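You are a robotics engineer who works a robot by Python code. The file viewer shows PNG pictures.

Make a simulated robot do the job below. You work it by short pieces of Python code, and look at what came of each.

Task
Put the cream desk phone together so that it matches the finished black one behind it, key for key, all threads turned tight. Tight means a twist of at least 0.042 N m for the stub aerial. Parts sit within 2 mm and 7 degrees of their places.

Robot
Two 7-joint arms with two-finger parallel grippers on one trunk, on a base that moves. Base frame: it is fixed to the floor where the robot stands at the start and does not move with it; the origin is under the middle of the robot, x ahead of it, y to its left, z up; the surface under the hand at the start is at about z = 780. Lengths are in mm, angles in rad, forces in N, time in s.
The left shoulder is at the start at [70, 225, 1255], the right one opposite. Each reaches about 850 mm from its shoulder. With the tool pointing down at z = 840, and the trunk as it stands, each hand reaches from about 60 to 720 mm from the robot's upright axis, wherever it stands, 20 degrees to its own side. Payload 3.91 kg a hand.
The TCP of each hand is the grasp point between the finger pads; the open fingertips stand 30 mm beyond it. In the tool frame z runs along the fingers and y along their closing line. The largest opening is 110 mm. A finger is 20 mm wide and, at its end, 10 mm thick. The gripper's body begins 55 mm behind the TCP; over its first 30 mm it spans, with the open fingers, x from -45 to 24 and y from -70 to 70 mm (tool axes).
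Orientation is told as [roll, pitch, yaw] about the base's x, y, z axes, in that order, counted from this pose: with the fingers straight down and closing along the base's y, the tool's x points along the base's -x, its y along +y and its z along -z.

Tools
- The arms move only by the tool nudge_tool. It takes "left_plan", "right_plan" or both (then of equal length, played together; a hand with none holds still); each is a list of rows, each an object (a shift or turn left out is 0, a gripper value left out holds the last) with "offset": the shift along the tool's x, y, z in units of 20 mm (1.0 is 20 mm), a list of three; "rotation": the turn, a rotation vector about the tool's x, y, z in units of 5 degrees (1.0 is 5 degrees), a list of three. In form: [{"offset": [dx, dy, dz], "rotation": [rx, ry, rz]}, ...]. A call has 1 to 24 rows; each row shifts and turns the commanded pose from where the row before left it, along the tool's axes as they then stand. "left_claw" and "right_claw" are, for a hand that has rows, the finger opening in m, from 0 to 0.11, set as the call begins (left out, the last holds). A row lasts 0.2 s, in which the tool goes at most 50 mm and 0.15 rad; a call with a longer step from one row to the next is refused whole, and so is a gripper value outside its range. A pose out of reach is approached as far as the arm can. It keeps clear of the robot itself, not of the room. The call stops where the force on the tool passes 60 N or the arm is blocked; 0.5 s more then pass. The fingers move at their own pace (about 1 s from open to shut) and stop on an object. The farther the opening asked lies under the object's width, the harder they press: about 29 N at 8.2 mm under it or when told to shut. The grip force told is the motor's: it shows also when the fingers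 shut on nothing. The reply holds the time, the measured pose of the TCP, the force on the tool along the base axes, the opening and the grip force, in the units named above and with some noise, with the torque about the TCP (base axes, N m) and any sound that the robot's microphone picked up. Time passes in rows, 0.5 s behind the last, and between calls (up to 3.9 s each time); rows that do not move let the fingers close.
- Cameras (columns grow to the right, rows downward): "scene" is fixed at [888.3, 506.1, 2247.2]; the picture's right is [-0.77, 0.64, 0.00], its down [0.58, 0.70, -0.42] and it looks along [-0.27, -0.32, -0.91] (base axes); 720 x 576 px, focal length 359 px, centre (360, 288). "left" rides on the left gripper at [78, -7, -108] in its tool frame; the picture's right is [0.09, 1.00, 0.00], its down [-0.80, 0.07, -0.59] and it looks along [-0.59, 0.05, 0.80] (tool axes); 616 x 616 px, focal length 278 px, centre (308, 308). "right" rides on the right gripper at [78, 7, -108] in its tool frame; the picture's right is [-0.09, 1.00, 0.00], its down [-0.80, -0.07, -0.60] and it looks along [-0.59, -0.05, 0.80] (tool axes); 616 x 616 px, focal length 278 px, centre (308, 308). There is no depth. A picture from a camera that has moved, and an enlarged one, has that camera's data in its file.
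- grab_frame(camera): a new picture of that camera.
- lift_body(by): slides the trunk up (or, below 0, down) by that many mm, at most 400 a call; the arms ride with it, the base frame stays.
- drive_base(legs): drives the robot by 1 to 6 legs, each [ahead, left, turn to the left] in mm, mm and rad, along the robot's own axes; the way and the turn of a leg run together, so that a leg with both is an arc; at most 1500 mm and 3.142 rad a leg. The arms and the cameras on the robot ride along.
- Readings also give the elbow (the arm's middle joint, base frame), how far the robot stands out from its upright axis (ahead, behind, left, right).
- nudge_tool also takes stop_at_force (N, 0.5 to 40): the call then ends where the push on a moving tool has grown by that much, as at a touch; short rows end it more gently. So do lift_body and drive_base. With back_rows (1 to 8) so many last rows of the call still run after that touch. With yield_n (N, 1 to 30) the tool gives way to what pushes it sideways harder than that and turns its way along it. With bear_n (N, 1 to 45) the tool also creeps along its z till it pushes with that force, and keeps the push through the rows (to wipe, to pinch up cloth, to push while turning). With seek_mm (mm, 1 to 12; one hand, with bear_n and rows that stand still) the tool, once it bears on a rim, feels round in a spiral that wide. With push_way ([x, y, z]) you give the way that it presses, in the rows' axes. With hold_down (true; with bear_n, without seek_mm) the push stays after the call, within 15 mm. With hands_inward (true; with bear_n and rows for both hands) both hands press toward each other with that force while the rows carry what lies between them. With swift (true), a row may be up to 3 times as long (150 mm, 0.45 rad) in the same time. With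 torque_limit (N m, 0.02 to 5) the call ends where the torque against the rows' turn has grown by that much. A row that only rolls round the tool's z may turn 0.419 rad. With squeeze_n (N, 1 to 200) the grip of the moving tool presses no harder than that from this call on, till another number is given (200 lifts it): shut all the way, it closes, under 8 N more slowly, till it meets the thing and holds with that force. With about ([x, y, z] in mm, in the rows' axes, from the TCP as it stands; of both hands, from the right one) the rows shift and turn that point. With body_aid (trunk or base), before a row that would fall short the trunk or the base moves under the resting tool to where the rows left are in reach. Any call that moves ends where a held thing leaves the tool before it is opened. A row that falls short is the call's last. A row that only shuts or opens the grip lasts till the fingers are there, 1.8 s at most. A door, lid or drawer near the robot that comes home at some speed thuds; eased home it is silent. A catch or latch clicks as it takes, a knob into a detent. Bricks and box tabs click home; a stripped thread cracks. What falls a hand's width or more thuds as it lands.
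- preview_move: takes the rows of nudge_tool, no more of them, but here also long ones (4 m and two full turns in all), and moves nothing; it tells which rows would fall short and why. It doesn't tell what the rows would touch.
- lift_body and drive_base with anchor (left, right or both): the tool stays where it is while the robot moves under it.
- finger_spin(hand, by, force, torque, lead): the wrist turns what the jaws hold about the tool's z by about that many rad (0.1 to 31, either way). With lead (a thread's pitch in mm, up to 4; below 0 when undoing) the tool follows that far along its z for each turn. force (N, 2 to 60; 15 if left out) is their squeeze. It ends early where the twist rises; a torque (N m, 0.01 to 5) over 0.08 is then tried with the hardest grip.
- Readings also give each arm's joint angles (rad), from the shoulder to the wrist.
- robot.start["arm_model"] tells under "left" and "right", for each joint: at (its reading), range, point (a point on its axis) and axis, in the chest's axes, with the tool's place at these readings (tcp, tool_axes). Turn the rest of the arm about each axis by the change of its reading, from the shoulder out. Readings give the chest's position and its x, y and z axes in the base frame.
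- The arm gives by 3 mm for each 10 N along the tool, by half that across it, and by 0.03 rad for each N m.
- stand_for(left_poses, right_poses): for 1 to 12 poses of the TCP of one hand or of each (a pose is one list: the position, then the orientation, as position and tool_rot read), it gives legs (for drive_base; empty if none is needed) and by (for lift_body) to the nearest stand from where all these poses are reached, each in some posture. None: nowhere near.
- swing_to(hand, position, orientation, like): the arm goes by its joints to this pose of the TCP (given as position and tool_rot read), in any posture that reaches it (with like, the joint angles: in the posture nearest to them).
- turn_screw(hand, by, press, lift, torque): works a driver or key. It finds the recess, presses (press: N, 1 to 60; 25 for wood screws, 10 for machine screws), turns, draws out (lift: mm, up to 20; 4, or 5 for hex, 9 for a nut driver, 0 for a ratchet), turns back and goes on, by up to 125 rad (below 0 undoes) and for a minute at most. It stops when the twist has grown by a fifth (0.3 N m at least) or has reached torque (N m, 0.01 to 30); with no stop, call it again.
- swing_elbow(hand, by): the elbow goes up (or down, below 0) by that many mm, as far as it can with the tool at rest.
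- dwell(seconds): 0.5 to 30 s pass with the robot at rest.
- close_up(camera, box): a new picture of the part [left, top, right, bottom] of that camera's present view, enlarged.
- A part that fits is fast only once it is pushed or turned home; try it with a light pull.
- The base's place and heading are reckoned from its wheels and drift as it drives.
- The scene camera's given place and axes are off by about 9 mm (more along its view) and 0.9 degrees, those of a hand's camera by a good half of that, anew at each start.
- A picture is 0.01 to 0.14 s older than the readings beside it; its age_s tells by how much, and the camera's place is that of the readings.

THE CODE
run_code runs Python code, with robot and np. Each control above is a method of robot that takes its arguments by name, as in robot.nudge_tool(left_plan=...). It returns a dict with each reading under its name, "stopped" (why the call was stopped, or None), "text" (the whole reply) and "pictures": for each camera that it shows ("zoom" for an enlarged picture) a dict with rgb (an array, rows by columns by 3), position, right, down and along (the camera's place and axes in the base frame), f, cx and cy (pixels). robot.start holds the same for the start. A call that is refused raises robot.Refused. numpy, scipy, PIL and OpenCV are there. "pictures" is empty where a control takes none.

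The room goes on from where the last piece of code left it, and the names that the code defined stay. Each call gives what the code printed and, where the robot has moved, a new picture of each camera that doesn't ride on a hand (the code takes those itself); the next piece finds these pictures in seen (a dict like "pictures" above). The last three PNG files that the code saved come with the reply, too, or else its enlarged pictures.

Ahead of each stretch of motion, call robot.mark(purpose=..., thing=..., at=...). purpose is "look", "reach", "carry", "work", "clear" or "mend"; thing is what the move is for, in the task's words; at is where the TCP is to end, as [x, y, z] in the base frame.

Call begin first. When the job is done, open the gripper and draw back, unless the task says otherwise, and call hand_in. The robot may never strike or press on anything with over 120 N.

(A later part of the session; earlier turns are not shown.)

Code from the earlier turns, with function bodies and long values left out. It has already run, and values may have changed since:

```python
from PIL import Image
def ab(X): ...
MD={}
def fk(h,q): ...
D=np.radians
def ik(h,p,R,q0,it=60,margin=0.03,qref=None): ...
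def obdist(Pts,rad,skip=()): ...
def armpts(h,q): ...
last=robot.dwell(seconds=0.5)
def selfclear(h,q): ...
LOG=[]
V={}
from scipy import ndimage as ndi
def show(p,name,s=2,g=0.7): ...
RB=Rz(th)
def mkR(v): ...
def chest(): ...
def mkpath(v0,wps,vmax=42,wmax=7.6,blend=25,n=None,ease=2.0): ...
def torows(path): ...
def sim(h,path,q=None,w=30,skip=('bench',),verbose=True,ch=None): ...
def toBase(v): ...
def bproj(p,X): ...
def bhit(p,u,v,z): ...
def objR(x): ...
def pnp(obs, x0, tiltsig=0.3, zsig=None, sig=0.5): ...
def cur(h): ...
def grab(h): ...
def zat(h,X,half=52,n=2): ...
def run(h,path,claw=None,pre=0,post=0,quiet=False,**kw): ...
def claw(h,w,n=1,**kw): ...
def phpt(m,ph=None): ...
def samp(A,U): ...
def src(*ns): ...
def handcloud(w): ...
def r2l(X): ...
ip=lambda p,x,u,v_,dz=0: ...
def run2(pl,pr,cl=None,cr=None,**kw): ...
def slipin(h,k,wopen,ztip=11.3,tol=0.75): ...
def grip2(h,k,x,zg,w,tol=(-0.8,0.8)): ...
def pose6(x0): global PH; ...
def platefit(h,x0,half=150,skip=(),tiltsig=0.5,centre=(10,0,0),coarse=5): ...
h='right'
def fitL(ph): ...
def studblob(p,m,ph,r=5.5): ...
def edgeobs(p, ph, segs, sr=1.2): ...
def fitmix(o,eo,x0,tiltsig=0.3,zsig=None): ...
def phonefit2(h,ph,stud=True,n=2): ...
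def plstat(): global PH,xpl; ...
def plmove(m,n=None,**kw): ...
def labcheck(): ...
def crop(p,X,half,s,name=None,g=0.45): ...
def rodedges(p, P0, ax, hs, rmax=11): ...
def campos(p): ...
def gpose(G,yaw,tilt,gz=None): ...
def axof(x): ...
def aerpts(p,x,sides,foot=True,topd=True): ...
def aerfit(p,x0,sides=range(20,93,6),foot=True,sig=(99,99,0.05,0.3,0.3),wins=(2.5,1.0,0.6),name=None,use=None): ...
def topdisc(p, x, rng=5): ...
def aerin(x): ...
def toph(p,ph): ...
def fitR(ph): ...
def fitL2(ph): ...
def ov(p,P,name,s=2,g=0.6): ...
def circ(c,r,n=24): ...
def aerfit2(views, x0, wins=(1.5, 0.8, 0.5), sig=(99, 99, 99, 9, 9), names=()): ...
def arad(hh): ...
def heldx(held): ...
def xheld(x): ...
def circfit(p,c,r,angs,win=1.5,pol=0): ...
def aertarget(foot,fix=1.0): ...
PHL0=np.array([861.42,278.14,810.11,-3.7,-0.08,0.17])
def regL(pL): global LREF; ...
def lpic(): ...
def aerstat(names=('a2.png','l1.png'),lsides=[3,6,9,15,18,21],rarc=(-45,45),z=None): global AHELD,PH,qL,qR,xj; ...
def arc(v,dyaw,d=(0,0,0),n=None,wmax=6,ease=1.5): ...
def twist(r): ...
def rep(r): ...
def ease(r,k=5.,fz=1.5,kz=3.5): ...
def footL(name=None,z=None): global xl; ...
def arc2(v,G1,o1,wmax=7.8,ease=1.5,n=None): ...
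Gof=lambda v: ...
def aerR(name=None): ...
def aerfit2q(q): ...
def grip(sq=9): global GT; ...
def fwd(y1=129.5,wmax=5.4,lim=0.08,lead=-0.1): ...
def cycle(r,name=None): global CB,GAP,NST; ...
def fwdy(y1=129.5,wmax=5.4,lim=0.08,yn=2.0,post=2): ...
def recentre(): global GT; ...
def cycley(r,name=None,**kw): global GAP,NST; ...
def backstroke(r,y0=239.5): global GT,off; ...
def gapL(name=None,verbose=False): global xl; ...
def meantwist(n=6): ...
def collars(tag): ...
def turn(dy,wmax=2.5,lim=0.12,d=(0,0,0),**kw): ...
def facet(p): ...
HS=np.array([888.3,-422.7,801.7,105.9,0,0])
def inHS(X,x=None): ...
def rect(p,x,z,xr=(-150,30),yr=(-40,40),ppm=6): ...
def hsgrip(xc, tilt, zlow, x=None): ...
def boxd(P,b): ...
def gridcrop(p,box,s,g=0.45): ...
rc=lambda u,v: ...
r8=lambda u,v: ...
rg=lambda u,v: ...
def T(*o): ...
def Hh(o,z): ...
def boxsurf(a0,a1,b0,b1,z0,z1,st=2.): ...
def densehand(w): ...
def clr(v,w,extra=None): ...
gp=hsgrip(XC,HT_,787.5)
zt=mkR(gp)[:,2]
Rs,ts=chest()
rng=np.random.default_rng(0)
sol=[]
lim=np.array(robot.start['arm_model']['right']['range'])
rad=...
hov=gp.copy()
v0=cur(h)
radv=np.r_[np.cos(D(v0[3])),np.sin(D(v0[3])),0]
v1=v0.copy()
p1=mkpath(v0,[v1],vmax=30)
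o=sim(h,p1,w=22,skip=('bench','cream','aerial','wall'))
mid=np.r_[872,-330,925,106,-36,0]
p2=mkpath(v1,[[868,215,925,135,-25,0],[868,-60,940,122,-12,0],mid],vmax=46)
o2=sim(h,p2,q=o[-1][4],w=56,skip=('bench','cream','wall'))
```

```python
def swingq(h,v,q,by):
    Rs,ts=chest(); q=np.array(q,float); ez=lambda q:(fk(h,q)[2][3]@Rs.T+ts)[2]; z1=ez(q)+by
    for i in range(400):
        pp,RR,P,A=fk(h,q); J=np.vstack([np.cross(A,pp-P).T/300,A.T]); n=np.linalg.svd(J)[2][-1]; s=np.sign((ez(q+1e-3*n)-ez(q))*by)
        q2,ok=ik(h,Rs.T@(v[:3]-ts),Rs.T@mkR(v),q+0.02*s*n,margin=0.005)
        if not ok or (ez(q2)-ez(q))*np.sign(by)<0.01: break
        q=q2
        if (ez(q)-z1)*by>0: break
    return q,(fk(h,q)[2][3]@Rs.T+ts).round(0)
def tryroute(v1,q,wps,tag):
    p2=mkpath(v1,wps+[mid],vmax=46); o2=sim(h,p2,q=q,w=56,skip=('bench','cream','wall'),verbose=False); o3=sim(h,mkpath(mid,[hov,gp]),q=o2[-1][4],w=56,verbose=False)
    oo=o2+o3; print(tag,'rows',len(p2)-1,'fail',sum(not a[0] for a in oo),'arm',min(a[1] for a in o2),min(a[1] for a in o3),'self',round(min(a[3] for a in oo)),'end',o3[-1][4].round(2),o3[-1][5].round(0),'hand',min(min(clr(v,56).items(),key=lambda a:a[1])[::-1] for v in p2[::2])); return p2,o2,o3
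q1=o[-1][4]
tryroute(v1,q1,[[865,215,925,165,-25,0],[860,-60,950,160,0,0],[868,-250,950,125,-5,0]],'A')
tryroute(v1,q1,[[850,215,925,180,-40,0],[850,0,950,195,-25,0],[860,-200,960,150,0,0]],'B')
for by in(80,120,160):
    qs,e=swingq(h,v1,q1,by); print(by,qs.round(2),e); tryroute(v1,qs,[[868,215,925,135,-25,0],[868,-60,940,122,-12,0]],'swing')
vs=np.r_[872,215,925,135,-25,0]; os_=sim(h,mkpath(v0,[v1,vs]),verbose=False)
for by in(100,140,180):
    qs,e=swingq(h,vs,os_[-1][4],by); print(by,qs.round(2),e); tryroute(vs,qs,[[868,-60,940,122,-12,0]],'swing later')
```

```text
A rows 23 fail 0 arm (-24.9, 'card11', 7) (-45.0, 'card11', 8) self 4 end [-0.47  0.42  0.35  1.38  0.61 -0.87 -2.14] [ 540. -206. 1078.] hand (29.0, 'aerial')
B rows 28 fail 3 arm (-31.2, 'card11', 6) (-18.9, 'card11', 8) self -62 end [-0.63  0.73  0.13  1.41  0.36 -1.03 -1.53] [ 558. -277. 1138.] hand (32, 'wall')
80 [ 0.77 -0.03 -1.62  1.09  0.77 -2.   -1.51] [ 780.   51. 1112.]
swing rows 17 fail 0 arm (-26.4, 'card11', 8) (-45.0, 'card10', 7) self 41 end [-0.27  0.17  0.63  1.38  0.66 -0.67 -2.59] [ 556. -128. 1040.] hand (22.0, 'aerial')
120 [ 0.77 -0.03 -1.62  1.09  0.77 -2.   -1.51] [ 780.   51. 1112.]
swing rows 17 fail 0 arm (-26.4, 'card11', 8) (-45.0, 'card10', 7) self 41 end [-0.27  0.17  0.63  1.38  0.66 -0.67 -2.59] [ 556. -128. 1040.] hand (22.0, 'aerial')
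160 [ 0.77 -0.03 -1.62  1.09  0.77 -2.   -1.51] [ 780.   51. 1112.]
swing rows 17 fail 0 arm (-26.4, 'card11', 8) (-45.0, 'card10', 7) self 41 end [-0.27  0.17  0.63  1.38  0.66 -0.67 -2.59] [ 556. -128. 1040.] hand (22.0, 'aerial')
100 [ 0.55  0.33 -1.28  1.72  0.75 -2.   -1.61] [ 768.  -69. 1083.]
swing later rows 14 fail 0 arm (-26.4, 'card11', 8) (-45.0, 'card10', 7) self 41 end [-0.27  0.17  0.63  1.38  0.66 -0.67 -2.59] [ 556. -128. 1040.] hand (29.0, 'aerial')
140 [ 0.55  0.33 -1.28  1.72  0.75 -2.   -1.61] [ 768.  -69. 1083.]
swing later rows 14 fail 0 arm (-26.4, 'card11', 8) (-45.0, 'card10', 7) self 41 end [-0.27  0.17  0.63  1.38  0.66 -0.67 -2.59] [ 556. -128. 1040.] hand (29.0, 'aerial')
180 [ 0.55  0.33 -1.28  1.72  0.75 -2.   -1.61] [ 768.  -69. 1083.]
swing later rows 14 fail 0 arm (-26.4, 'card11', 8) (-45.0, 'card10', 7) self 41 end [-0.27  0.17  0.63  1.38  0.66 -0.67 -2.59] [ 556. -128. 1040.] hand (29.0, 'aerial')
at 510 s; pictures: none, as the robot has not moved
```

```python
def nullcurve(h,v,q,steps=60,ds=0.08):
    Rs,ts=chest(); out=[]; m=MD[h]; keep=m['rng'].copy(); m['rng']=keep*0+[-9,9]
    try:
        for sg in(1,-1):
            qq=np.array(q,float); n0=None; L=[]
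            for i in range(steps):
                pp,RR,P,A=fk(h,qq); J=np.vstack([np.cross(A,pp-P).T/300,A.T]); n=np.linalg.svd(J)[2][-1]
                n=n*(sg*np.sign(n[2]) if n0 is None else np.sign(n@n0)); n0=n
                qq,ok=ik(h,Rs.T@(v[:3]-ts),Rs.T@mkR(v),qq+ds*n,margin=0); Pa,ra=armpts(h,qq)
                L.append((qq.copy(),fk(h,qq)[2][3]@Rs.T+ts,bool(((qq>=keep[:,0])&(qq<=keep[:,1])).all()),obdist(Pa@Rs.T+ts,ra),selfclear(h,qq)))
            out.append(L)
    finally: m['rng']=keep
    return out
for vs in(v1,np.r_[865,190,925,150,-20,0]):
    os_=sim(h,mkpath(v0,[v1,vs] if vs is not v1 else [v1]),verbose=False); print(vs.round(0),os_[-1][4].round(2),os_[-1][5].round(0))
    for L in nullcurve(h,vs,os_[-1][4],steps=36):
        for a in L[3::6]: print('   ',a[0].round(2),a[1].round(0),a[2],a[3],round(a[4]))
        print()
```

```text
[908. 278. 891. 134. -48.   1.] [ 0.77 -0.03 -1.62  1.09  0.77 -2.   -1.51] [ 780.   51. 1112.]
    [ 0.74  0.   -1.53  1.14  0.53 -1.98 -1.33] [ 777.   40. 1105.] True (88.1, 'card11', 5) 61
    [ 0.68  0.02 -1.38  1.19  0.17 -1.96 -1.06] [ 770.   31. 1097.] True (77.8, 'card11', 5) 56
    [ 0.63  0.01 -1.24  1.18 -0.19 -1.96 -0.79] [ 761.   31. 1089.] True (65.8, 'card11', 5) 48
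    [ 0.6  -0.04 -1.09  1.14 -0.56 -1.98 -0.52] [ 750.   40. 1085.] True (54.1, 'card11', 5) 38
    [ 0.58 -0.11 -0.95  1.05 -0.9  -2.02 -0.25] [ 739.   57. 1085.] False (44.4, 'card11', 5) 28
    [ 0.57 -0.2  -0.8   0.91 -1.23 -2.11  0.01] [ 728.   80. 1090.] False (38.4, 'card11', 5) 24

    [ 0.8  -0.07 -1.72  1.02  0.99 -2.04 -1.69] [ 780.   65. 1119.] False (97.0, 'card11', 5) 63
    [ 0.85 -0.16 -1.87  0.87  1.31 -2.15 -1.95] [ 775.   89. 1130.] False (94.2, 'cream', 16) 63
    [ 0.89 -0.26 -2.06  0.68  1.56 -2.33 -2.16] [ 766.  115. 1141.] False (82.5, 'cream', 16) 63
    [ 0.93 -0.35 -2.32  0.5   1.73 -2.6  -2.29] [ 755.  135. 1150.] False (79.4, 'cream', 15) 60
    [ 0.93 -0.42 -2.61  0.33  1.82 -2.92 -2.36] [ 743.  148. 1153.] False (79.2, 'cream', 15) 54
    [ 0.88 -0.47 -2.89  0.12  1.86 -3.2  -2.43] [ 725.  151. 1143.] False (73.4, 'wall', 16) 42

[865 190 925 150 -20   0] [ 0.44  0.44 -1.22  1.88  0.88 -1.9  -1.99] [ 750. -110. 1078.]
    [ 0.34  0.43 -1.09  1.9   0.64 -1.86 -1.85] [ 729. -115. 1067.] True (27.7, 'card11', 5) 70
    [ 0.22  0.39 -0.91  1.93  0.27 -1.83 -1.64] [ 699. -115. 1054.] True (-5.1, 'card11', 5) 59
    [ 0.13  0.32 -0.74  1.93 -0.1  -1.83 -1.43] [ 672. -105. 1043.] True (-34.1, 'card11', 5) 49
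    [ 0.07  0.22 -0.59  1.92 -0.48 -1.85 -1.21] [ 648.  -85. 1034.] True (-59.0, 'card11', 5) 35
    [ 0.03  0.09 -0.45  1.88 -0.86 -1.89 -0.99] [ 627.  -54. 1029.] True (-60.7, 'card11', 5) 15
    [ 0.01 -0.08 -0.29  1.83 -1.23 -1.98 -0.81] [ 607.  -13. 1029.] True (-43.6, 'card10', 5) -15

    [ 0.55  0.45 -1.36  1.85  1.11 -1.95 -2.11] [ 773. -102. 1092.] True (78.2, 'card11', 10) 90
    [ 0.74  0.43 -1.59  1.79  1.43 -2.06 -2.25] [ 809.  -83. 1120.] False (86.2, 'card11', 15) 109
    [ 0.95  0.38 -1.86  1.73  1.7  -2.23 -2.33] [ 842.  -56. 1157.] False (83.2, 'wall', 5) 122
    [ 1.16  0.28 -2.13  1.67  1.94 -2.43 -2.33] [ 867.  -20. 1202.] False (59.0, 'wall', 5) 133
    [ 1.35  0.14 -2.4   1.62  2.16 -2.64 -2.27] [ 875.   26. 1247.] False (50.5, 'wall', 5) 143
    [ 1.49 -0.05 -2.66  1.57  2.37 -2.86 -2.16] [ 864.   79. 1285.] False (61.2, 'wall', 5) 134
at 510 s; pictures: none, as the robot has not moved
```

```python
import time
HC=handcloud(56)[::2]
def lite(path,q,HCl=None,skip=('bench',),ch=None):
    Rs,ts=chest() if ch is None else ch; q=np.array(q,float); arm=1e9; fails=0; hand=1e9; slf=1e9; Q=[]; dq=0
    for i,v in enumerate(path):
        R=mkR(v); q0=q; q,ok=ik(h,Rs.T@(v[:3]-ts),Rs.T@R,q,margin=0.005,it=25); fails+=not ok; dq=max(dq,np.abs(q-q0).max()); Q.append(q)
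        if fails>2: return dict(fails=9,arm=0,hand=0,slf=0,q=q,dq=9,e=np.zeros(3))
        if i%2==0 or i==len(path)-1:
            P,ra=armpts(h,q); arm=min(arm,obdist(P@Rs.T+ts,ra)[0]); slf=min(slf,selfclear(h,q))
    return dict(fails=fails,arm=arm,slf=round(slf),q=q.round(2),dq=round(dq,2),e=(fk(h,q)[2][3]@Rs.T+ts).round(0),Q=Q)
q00=np.array(last[h+'_joint angles']); v1=v0.copy(); v1[:3]+=52*radv+[0,0,20]; v1[3]+=10
q1=lite(mkpath(v0,[v1],vmax=30),q00)['q']; print(v1.round(0),q1,clr(v1,22))
best=[]; t0=time.time(); rng=np.random.default_rng(1)
while time.time()-t0<100:
    w1=[rng.uniform(830,885),rng.uniform(80,220),rng.uniform(890,990),rng.uniform(150,215),rng.uniform(-70,-35),0]
    w2=[rng.uniform(820,880),rng.uniform(-200,60),rng.uniform(920,1020),rng.uniform(120,200),rng.uniform(-45,15),0]
    p=mkpath(v1,[w1,w2,mid],vmax=46,wmax=8.2); a=lite(p,q1)
    if a['fails']: continue
    b=lite(mkpath(mid,[hov,gp]),a['q']); best.append((len(p)-1+max(0,35-a['arm'])*0.5+max(0,30-b['arm'])*0.3+max(0,50-a['slf'])*0.3+max(0,a['dq']-0.45)*20,len(p)-1,a['arm'],b['arm'],a['dq'],a['slf'],a['e'],np.round(w1),np.round(w2)))
best.sort(key=lambda a:a[0]); print(len(best))
for b in best[:8]: print(b)
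```

```text
[906. 279. 889. 144. -56.   1.] [ 0.84 -0.06 -1.88  1.07  0.9  -2.   -1.62] {'head': 722.3, 'post': 669.6, 'micbase': 666.1, 'orange': 568.0, 'durra': 387.0, 'durrapost': 440.0, 'aerial': 24.0, 'wall': 44}
1186
(np.float64(23.25), 19, 32.9, 31.7, np.float64(0.61), 51, array([ 595., -337., 1248.]), array([880.,  91., 964., 167., -56.,   0.]), array([858., -84., 973., 177., -33.,   0.]))
(23.9, 20, 43.8, 31.7, np.float64(0.31), 37, array([ 646., -343., 1312.]), array([855., 111., 957., 164., -43.,   0.]), array([879., -27., 941., 190., -40.,   0.]))
(24.0, 21, 35.3, 32.1, np.float64(0.29), 40, array([ 655., -342., 1321.]), array([866., 156., 927., 151., -47.,   0.]), array([ 829., -118.,  962.,  187.,  -31.,    0.]))
(24.400000000000002, 22, 30.8, 31.7, np.float64(0.39), 49, array([ 633., -344., 1298.]), array([876.,  86., 951., 206., -45.,   0.]), array([ 829., -156.,  965.,  150.,  -35.,    0.]))
(25.0, 22, 44.3, 31.7, np.float64(0.4), 40, array([ 637., -344., 1302.]), array([857., 199., 988., 181., -55.,   0.]), array([876., -83., 980., 180., -36.,   0.]))
(25.0, 22, 46.3, 33.9, np.float64(0.29), 40, array([ 683., -334., 1349.]), array([858., 174., 950., 154., -43.,   0.]), array([ 842., -120.,  944.,  190.,  -32.,    0.]))
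(25.2, 24, 35.6, 41.3, np.float64(0.41), 46, array([ 523., -268., 1136.]), array([879., 160., 960., 208., -43.,   0.]), array([ 865., -112.,  952.,  160.,  -22.,    0.]))
(np.float64(25.400000000000002), 21, 27.8, 33.7, np.float64(0.46), 48, array([ 681., -335., 1347.]), array([881.,  94., 929., 197., -45.,   0.]), array([ 850., -193.,  959.,  146.,  -22.,    0.]))
at 510 s; pictures: none, as the robot has not moved
```

```python
w1=np.r_[857,140,955,160,-44,0.]; w2=np.r_[868,-60,945,190,-38,0.]
p1=mkpath(v0,[v1],vmax=28); p2=mkpath(v1,[w1,w2],vmax=46,wmax=8); a=lite(p2,q1); b=lite(mkpath(w2,[mid],vmax=46,wmax=8.2),a['q']); print({k:a[k] for k in a if k!='Q'},{k:b[k] for k in b if k!='Q'})
print([min(clr(v,22).items(),key=lambda a:a[1]) for v in p1],[min(clr(v,56).items(),key=lambda a:a[1]) for v in p2])
if a['arm']>30 and not a['fails']:
    robot.mark(purpose='clear',thing='stub aerial',at=[float(x) for x in toBase(v1)[:3]])
    r=run(h,p1,claw=21,pre=1); print(r.get('heard'))
    robot.mark(purpose='reach',thing='handset',at=[float(x) for x in toBase(gp)[:3]])
    p2=mkpath(cur(h),[w1,w2],vmax=46,wmax=8); r=run(h,p2,claw=56)
    p=zat('left',phpt([50,10,25],PHL0),52,3); show(p,'l1.png',s=1.6); gapL('l2.png')
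```

```text
{'fails': 0, 'arm': 43.6, 'slf': 40, 'q': array([ 1.33,  1.74, -2.4 ,  2.39,  0.22, -0.78, -1.7 ]), 'dq': np.float64(0.29), 'e': array([ 659., -341., 1323.])} {'fails': 0, 'arm': 58.2, 'slf': 108, 'q': array([ 2.19,  2.12, -2.53,  1.91, -1.22, -1.05, -0.09]), 'dq': np.float64(0.22), 'e': array([ 582., -331., 1230.])}
[('aerial', 0.0), ('aerial', 0.0), ('aerial', 4.0), ('aerial', 18.0), ('aerial', 24.0)] [('aerial', 30.0), ('aerial', 32.0), ('aerial', 16.0), ('aerial', 21.0), ('aerial', 55.0), ('wall', 91), ('wall', 93), ('wall', 95), ('wall', 93), ('wall', 88), ('wall', 87)]
  [right] t=512.0 stop=None est=[906.2 279.1 889.3 144.2 -56.1   0.5] dev=[-2.   0.4  1.1 -0.2 -0.1 -0.4] w=20.5 grip=0.0 F=[0.3, -0.4, -0.4] q=[ 0.86 -0.05 -1.92  1.1   0.94 -2.03 -1.63] elbow=[ 791.   59. 1128.] {"right joints allow a turn about the tool's z of": [0.524, -2.618]}
None
  [right] t=515.1 stop=None est=[868.2 -61.2 944.8 190.  -37.9  -0.2] dev=[ 0.3 -2.  -0.4  0.   0.1 -0.3] w=55.8 grip=0.1 F=[-0.5, -0.3, -0.2] q=[ 0.96  1.72 -2.05  2.4   0.24 -0.77 -1.66] elbow=[ 669. -337. 1334.] {"right joints allow a turn about the tool's z of": [4.712, -1.396]}
  base edge 0.44 profile [126, 132, 114, 63, 10, -11, -9, -3, -1, 0, 0, 0] shift [13.1  4.2]
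at 515 s; pictures: scene, l1.png, l2.png
```

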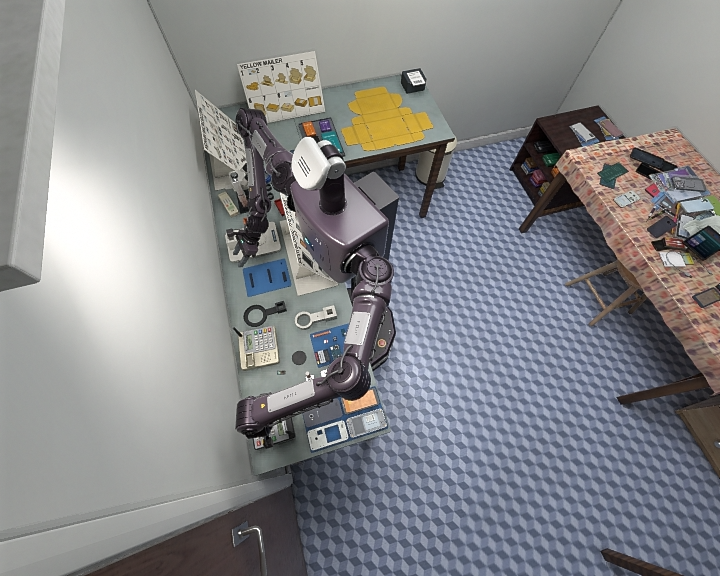

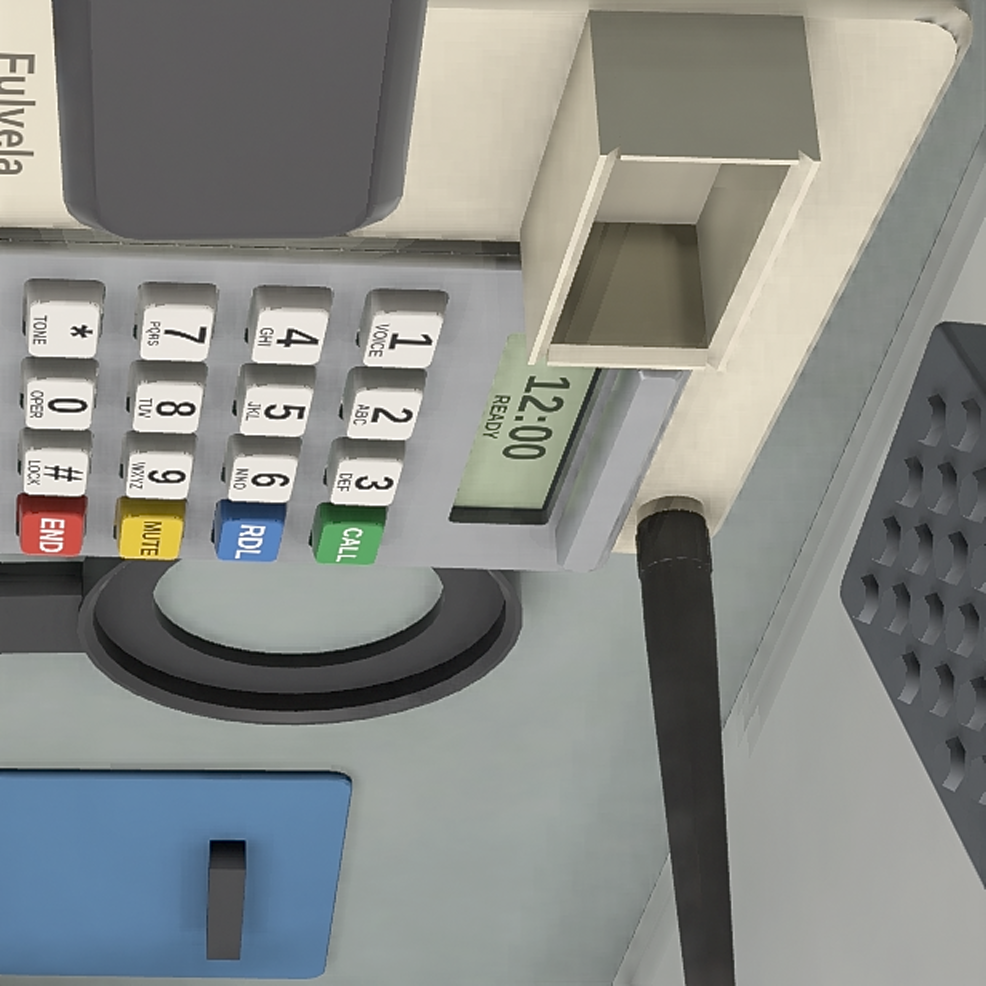

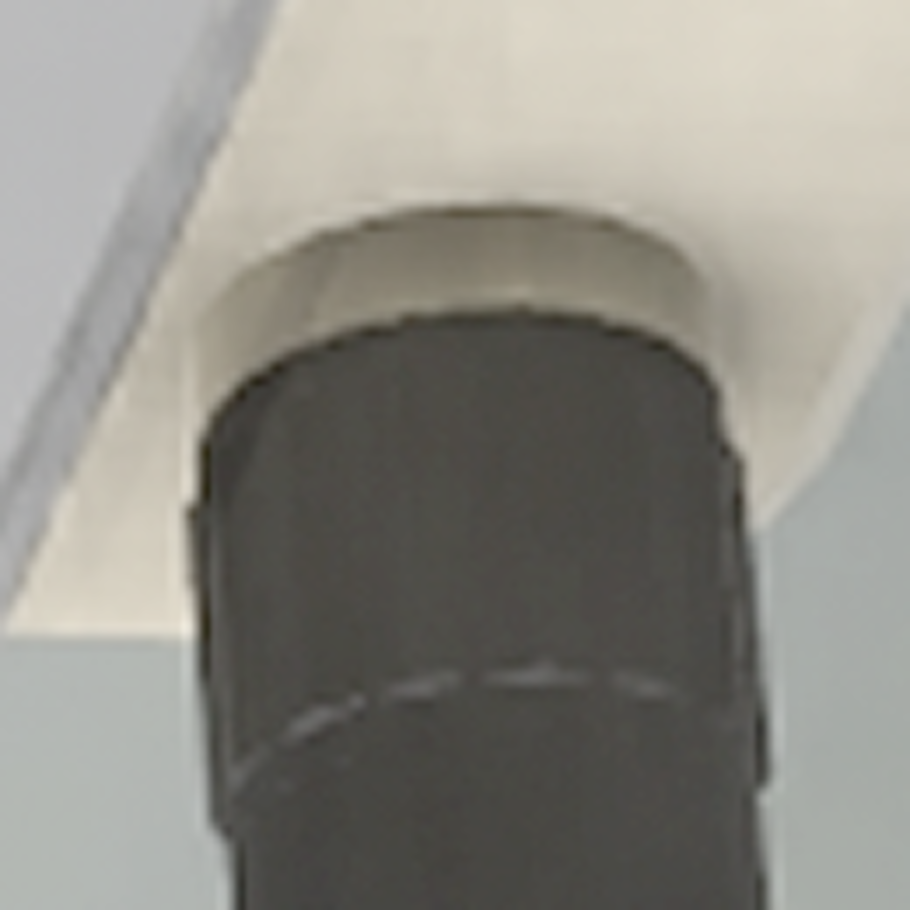

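```python
p2=mkpath(cur(h),[np.r_[880,-305,930,118,-42,0],hov+[2,0,0,0,0,0]],vmax=44,wmax=8); a=lite(p2,last[h+'_joint angles']); b=lite(mkpath(hov,[gp]),a['q']); print({k:a[k] for k in a if k!='Q'},{k:b[k] for k in b if k!='Q'})
cl=[min(clr(v,56).items(),key=lambda a:a[1]) for v in p2]; print(cl); print(robot.preview_move(right_plan=torows(p2))['text'])
if a['arm']>28 and not a['fails'] and min(c[1] for c in cl)>14:
    r=run(h,p2,post=1); p=grab(h); V['H0']=p; show(p,'a1.png',s=1.8); p=zat(h,objR(HS)@[-45,15,0]+HS[:3],130,3); V['H1']=p; show(p,'a2.png')
```

```text
{'fails': 0, 'arm': 57.2, 'slf': 110, 'q': array([ 1.41,  1.47, -2.38,  1.74, -1.01, -1.01,  0.52]), 'dq': np.float64(0.26), 'e': array([ 735., -314., 1305.])} {'fails': 0, 'arm': 31.9, 'slf': 245, 'q': array([ 1.18,  1.25, -2.48,  1.38, -0.66, -0.79,  0.46]), 'dq': np.float64(0.13), 'e': array([ 778., -280., 1272.])}
[('wall', 87), ('wall', 87), ('durrapost', 89.0), ('durrapost', 69.0), ('durrapost', 58.0), ('durrapost', 55.0), ('durrapost', 49.0), ('durrapost', 44.0), ('durrapost', 42.0), ('durrapost', 45.0), ('wall', 61), ('post', 47.9), ('post', 25.8), ('post', 18.6)]
every row is in reach
  [right] t=518.3 stop=None est=[ 874.3 -364.8  883.3  105.7  -52.    -0.3] dev=[ 0.4  1.1 -3.1 -0.3  0.1 -0.5] w=55.8 grip=0.1 F=[0.8, -0.6, 0.4] q=[ 1.28  1.5  -2.24  1.75 -0.99 -1.03  0.49] elbow=[ 726. -316. 1304.] {"right joints allow a turn about the tool's z of": [2.443, -3.491]}
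at 518 s; pictures: scene, a1.png, a2.png
```

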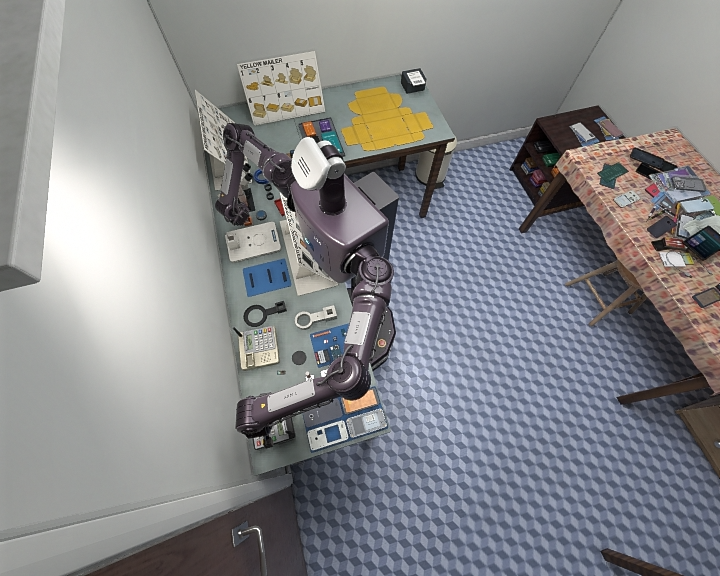

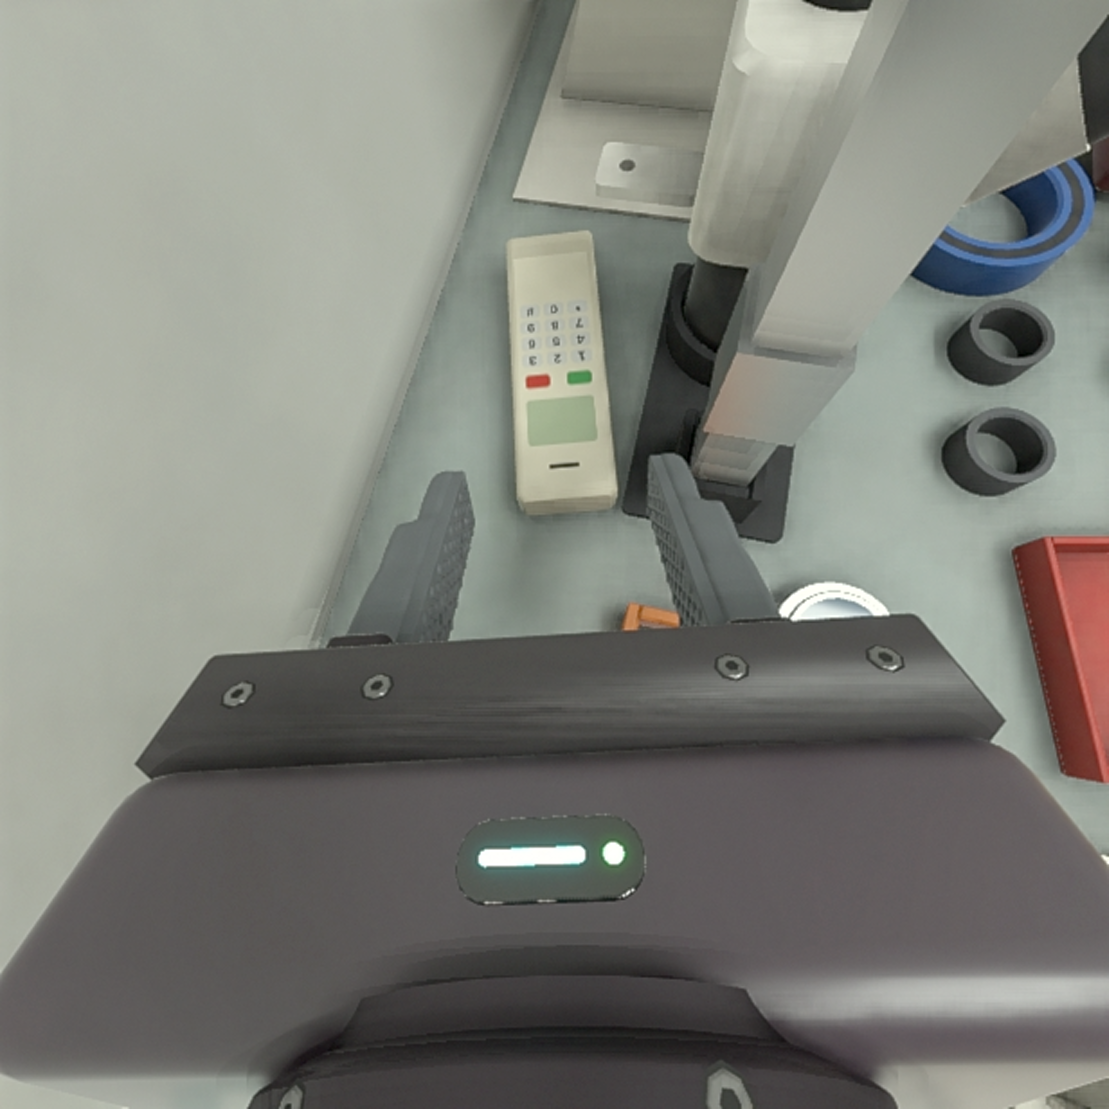

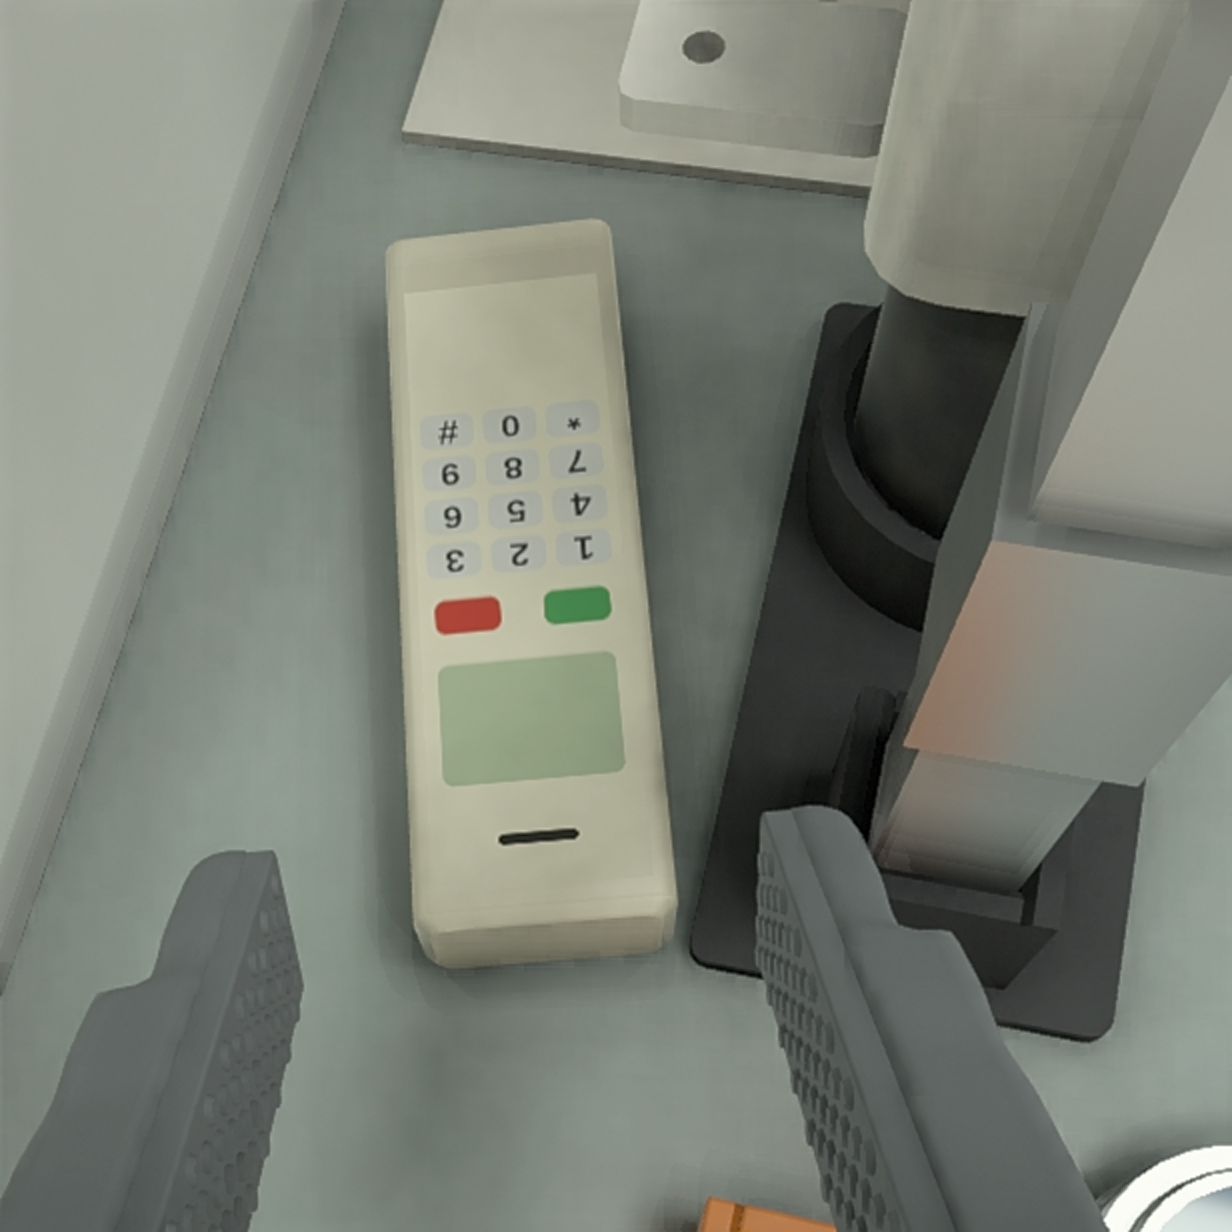

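```python
p=V['H1']; ZF=801.8
pts={'slot':(539,836),'green':(577,605),'red':(468,615),'2':(519,554),'0':(510,425),'1':(584,548),'3':(455,560)}
P={k:bhit(p,u/2,v/2,ZF) for k,(u,v) in pts.items()}; ax=P['slot']-P['0']; HS1=np.r_[P['slot'],np.degrees(np.arctan2(ax[1],ax[0])),0,0]; print(HS1.round(2))
for k in P: print(k,inHS(P[k],HS1).round(1))
for nm,uv,z in(('sleeve top',(992,541),894),('sleeve bot',(905,745),852),('sleeve bot far',(1138,783),852),('socket top robot side',(1057,930),811),('base corner',(697,955),784)): print(nm,inHS(bhit(p,uv[0]/2,uv[1]/2,z),HS1).round(1))
for nm,uvs,z in(('sides',[(388,290),(413,900),(614,260),(677,890)],ZF-4),('bottom end',[(420,237),(590,219)],ZF-2),('top end',[(450,935),(650,915)],ZF-3),('top end low',[(450,968),(650,953)],781)):
    print(nm,[inHS(bhit(p,u/2,v/2,z),HS1).round(1).tolist() for u,v in uvs])
Image.fromarray(rect(p,HS1,0)).save('a1.png')
```

```text
[ 890.4  -424.81  801.8   106.27    0.      0.  ]
slot [0. 0. 0.]
green [-45.5  10.    0. ]
red [-45.6 -10.2   0. ]
2 [-57.5  -0.    0. ]
0 [-86.5   0.    0. ]
1 [-57.5  12.1   0. ]
3 [-57.6 -12.1   0. ]
sleeve top [14.9 50.5 92.2]
sleeve bot [15.  50.6 50.2]
sleeve bot far [23.5 79.6 50.2]
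socket top robot side [28.3 81.6  9.2]
base corner [ 18.   27.  -17.8]
sides [[-125.9, -23.0, -4.0], [8.4, -23.2, -4.0], [-127.3, 23.3, -4.0], [10.6, 23.4, -4.0]]
bottom end [[-136.3, -15.7, -2.0], [-136.1, 19.1, -2.0]]
top end [[15.9, -16.8, -3.0], [15.3, 18.2, -3.0]]
top end low [[15.6, -18.9, -20.8], [15.8, 18.7, -20.8]]
at 518 s; pictures: a1.png
```

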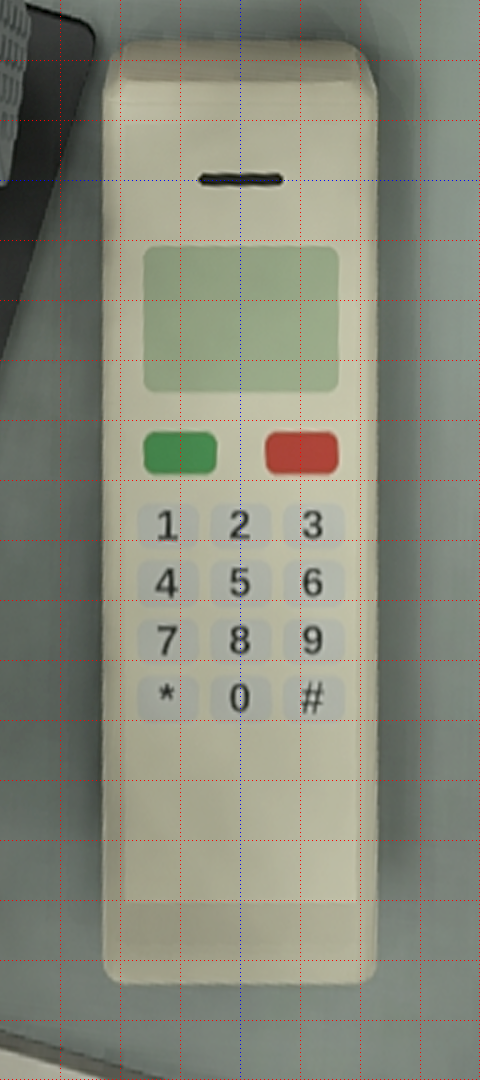

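```python
HREF=(V['H1'],HS1.copy())
HPT=[(0,6,3.2),(0,-6,3.2),(-12,15,3.5),(-12,-15,3.5),(-34,15,3.5),(-34,-15,3.5),(-45.5,10,5.5),(-45.5,-10,5.5)]+[(-57.5-9.65*i,y,4) for i in range(4) for y in(12.1,0,-12.1)]
def hsfit(p,x0,rads=(3.0,0.9),tiltsig=0.4,thr=0.8,zsig=None,quiet=False):
    x=np.array(x0,float); x0=x.copy(); pr,xr=HREF; nz=lambda a:(a-a.mean(-1,keepdims=True))/(a.std(-1,keepdims=True)+1e-6)
    ch=lambda p,s:ndi.gaussian_filter(p['rgb'].astype(float)[...,[0,2]].mean(2),s*p['f']/np.linalg.norm(campos(p)-(xr if p is pr else x)[:3]))
    Gr=ch(pr,0.25); G=ch(p,0.3)
    for rad in rads:
        o=[]
        for cx,cy,r_ in HPT:
            g=np.arange(-r_,r_+.01,0.5); M=np.array([[cx+a,cy+b*(1.4 if r_>5 else 1),0] for a in g for b in g]); T=nz(samp(Gr,bproj(pr,M@objR(xr).T+xr[:3]))); d0=np.zeros(3); R=objR(x)
            U=bproj(p,M@R.T+x[:3])
            if U.min()<3 or U.max()>612: continue
            for rr,st in((rad,0.3),(0.3,0.05)):
                gg=np.arange(-rr,rr+1e-6,st); d=np.array([[a,b,0] for a in gg for b in gg])+d0
                sc=(nz(samp(G,bproj(p,(M[None]+d[:,None])@R.T+x[:3])))*T).mean(1); d0=d[sc.argmax()]
            if sc.max()>thr: m=np.array([cx,cy,0.]); o.append((p,m,bproj(p,R@(m+d0)+x[:3])))
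        x,e=pnp(o,np.r_[x[:4],x0[4:]],tiltsig=tiltsig,zsig=zsig)
    if not quiet: print('  handset',x.round(2),round(e,2),len(o))
    return x
HS=HS1.copy(); gp=hsgrip(-22,52,787.8); zt=mkR(gp)[:,2]; pre=gp.copy(); pre[:3]+=-22*zt+[0,0,3]
pth=mkpath(cur(h),[pre],vmax=22); print([min(clr(v,56).items(),key=lambda a:a[1]) for v in pth],clr(gp,56)); a=lite(pth,last[h+'_joint angles']); print(a['arm'])
r=run(h,pth,post=1); p=zat(h,objR(HS)@[-45,10,0]+HS[:3],150,3); V['H2']=p; HS2=hsfit(p,HS); show(p,'a2.png')
def hsrel(x):
    v=cur(h); R=mkR(v); c=inHS(v[:3]+R@[-10,0,30],x); print('  low corner in handset',c.round(2),'yaw diff',round((v[3]-x[3]+180)%360-180,2),'closing axis',(objR(x).T@R[:,1]).round(3))
hsrel(HS2)
```

```text
[('post', 19.3), ('post', 17.1), ('post', 12.3), ('post', 11.3), ('post', 7.2), ('post', 7.6), ('post', 7.8)] {'head': 49.9, 'post': 5.9, 'micbase': 3.3, 'orange': 12.0, 'durra': 39.0, 'durrapost': 44.0, 'aerial': 459.0, 'wall': 50}
44.4
  [right] t=520.5 stop=None est=[ 886.8 -412.6  830.6  106.3  -52.    -0. ] dev=[-0.3 -0.3 -0.4 -0.1 -0.1 -0.1] w=55.8 grip=0.1 F=[-0.3, -0.8, 0.2] q=[ 1.07  1.4  -2.22  1.5  -0.68 -0.9   0.32] elbow=[ 744. -308. 1282.] {"right joints allow a turn about the tool's z of": [2.793, -3.491]}
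  handset [ 890.26 -422.71  801.78  106.29    0.01   -0.04] 0.09 20
  low corner in handset [-6.77  0.5   2.5 ] yaw diff -0.02 closing axis [0.    1.    0.001]
at 521 s; pictures: scene, a2.png
```

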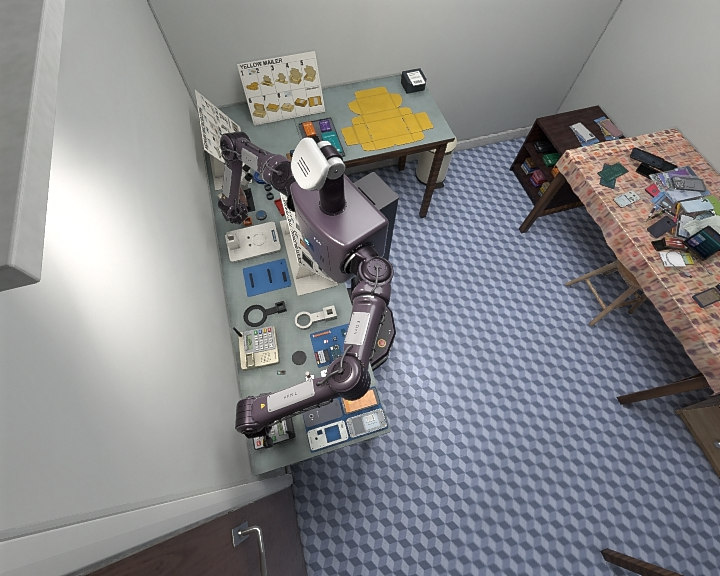

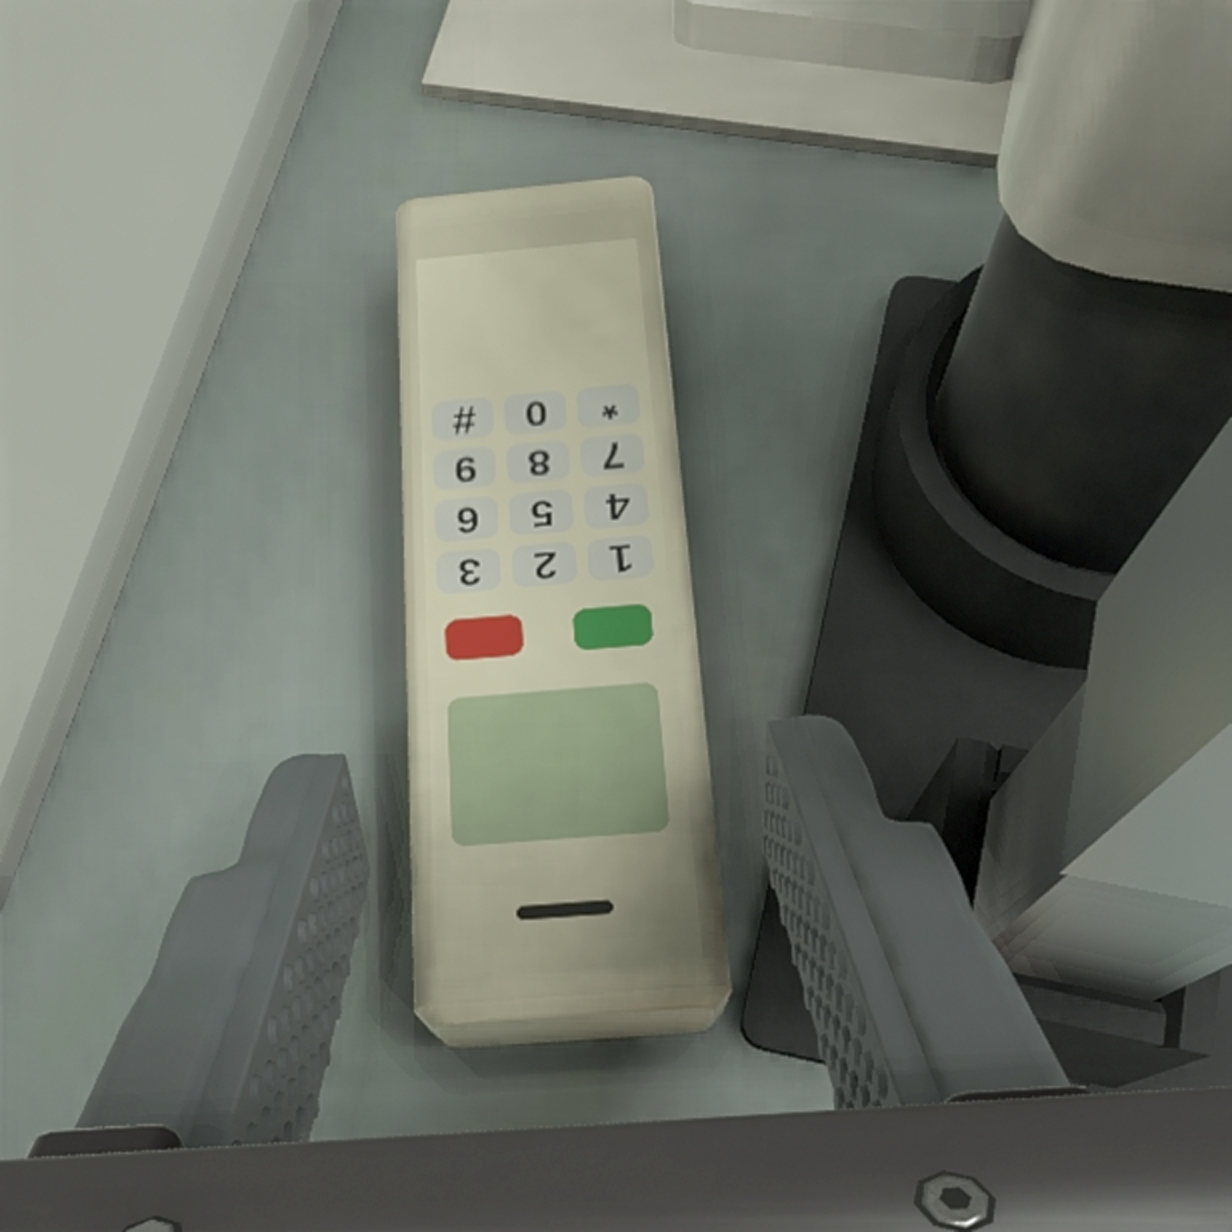

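```python
HS=HS2.copy(); HS[4:]=0; print('sleeve corner',inHS(bhit(V['H2'],1062/2,875/2,852),HS).round(1))
gp=hsgrip(-21.5,52,787.8); print(clr(gp,56))
r=run(h,mkpath(cur(h),[gp],vmax=7),post=1,stop_at_force=4); p=zat(h,objR(HS)@[-45,10,0]+HS[:3],165,3); V['H3']=p; HS3=hsfit(p,HS); hsrel(HS3); show(p,'a2.png')
```

```text
sleeve corner [15.5 50.6 50.2]
{'head': 51.5, 'post': 6.5, 'micbase': 3.2, 'orange': 12.0, 'durra': 37.0, 'durrapost': 43.0, 'aerial': 457.0, 'wall': 51}
  [right] t=522.3 stop=None est=[ 891.7 -426.6  814.1  106.3  -52.    -0. ] dev=[ 1.8 -0.3 -0.1 -0.1 -0.1 -0.1] w=55.8 grip=0.1 F=[0.6, -0.1, 0.6] q=[ 0.99  1.35 -2.18  1.4  -0.61 -0.85  0.3 ] elbow=[ 752. -298. 1268.] {"right joints allow a turn about the tool's z of": [2.967, -3.491]}
  handset [ 888.59 -421.95  802.24  106.29    0.06    0.02] 0.16 20
  low corner in handset [-22.81  -1.65 -14.48] yaw diff -0.02 closing axis [ 0.  1. -0.]
at 522 s; pictures: scene, a2.png
```

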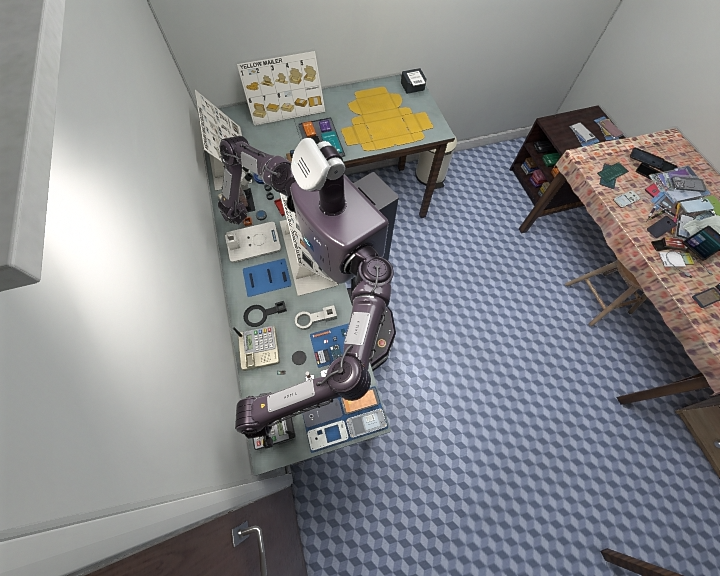

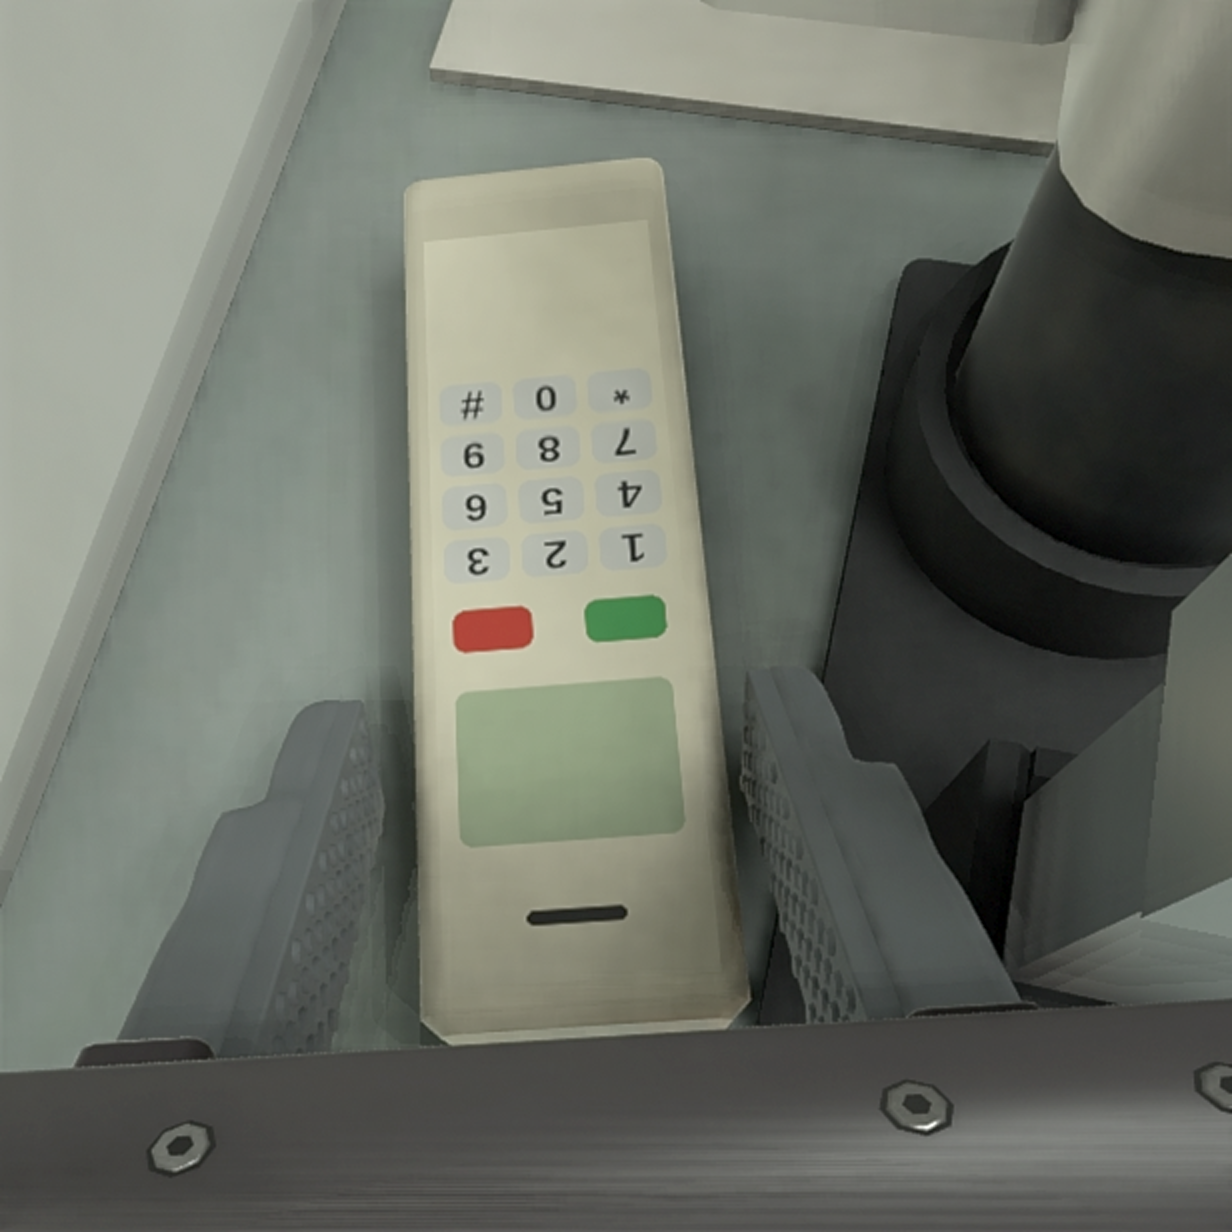

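```python
r=claw(h,0,squeeze_n=28); p=zat(h,objR(HS)@[-45,10,0]+HS[:3],165,3); V['H4']=p; HS4=hsfit(p,HS3+[1.5,0.4,0,0,0,0]); hsrel(HS4); show(p,'a2.png',s=1.5)
def hsheld(x): v=cur(h); R=mkR(v); return R.T@(x[:3]-v[:3]),R.T@objR(x)
HH=hsheld(HS4); print(HH[0].round(2),HH[1].round(3))
PHL,pl=fitL2(PHL0+[1.5,-1.5,0,-0.5,0,0]); print(PHL-PHL0)
```

```text
[right] t=523.3 stop=None est=[ 891.8 -426.7  813.9  106.3  -52.     0. ] dev=[ 0.8 -0.5 -1.2  0.1  0.1  0.3] w=45.3 grip=29.2 F=[-0.16, 0.15, 0.41] q=[ 0.99  1.34 -2.18  1.4  -0.62 -0.85  0.3 ] elbow=[ 752. -298. 1268.] {"right joints allow a turn about the tool's z of": [2.967, -3.491]}
  handset [ 890.33 -421.55  802.33  106.15    0.13   -0.21] 0.15 19
  low corner in handset [-22.79   0.06 -14.78] yaw diff 0.14 closing axis [-0.002  1.     0.004]
[-12.44  -0.05   2.94] [[-0.617 -0.004  0.787]
 [-0.002  1.     0.004]
 [-0.787  0.001 -0.617]]
  phone L [864.06 276.8  809.74  -4.45  -0.29   0.41] 0.38 16 9
[ 2.64460502 -1.34438773 -0.36760639 -0.75031223 -0.20853346  0.2410224 ]
at 523 s; pictures: scene, a2.png
```

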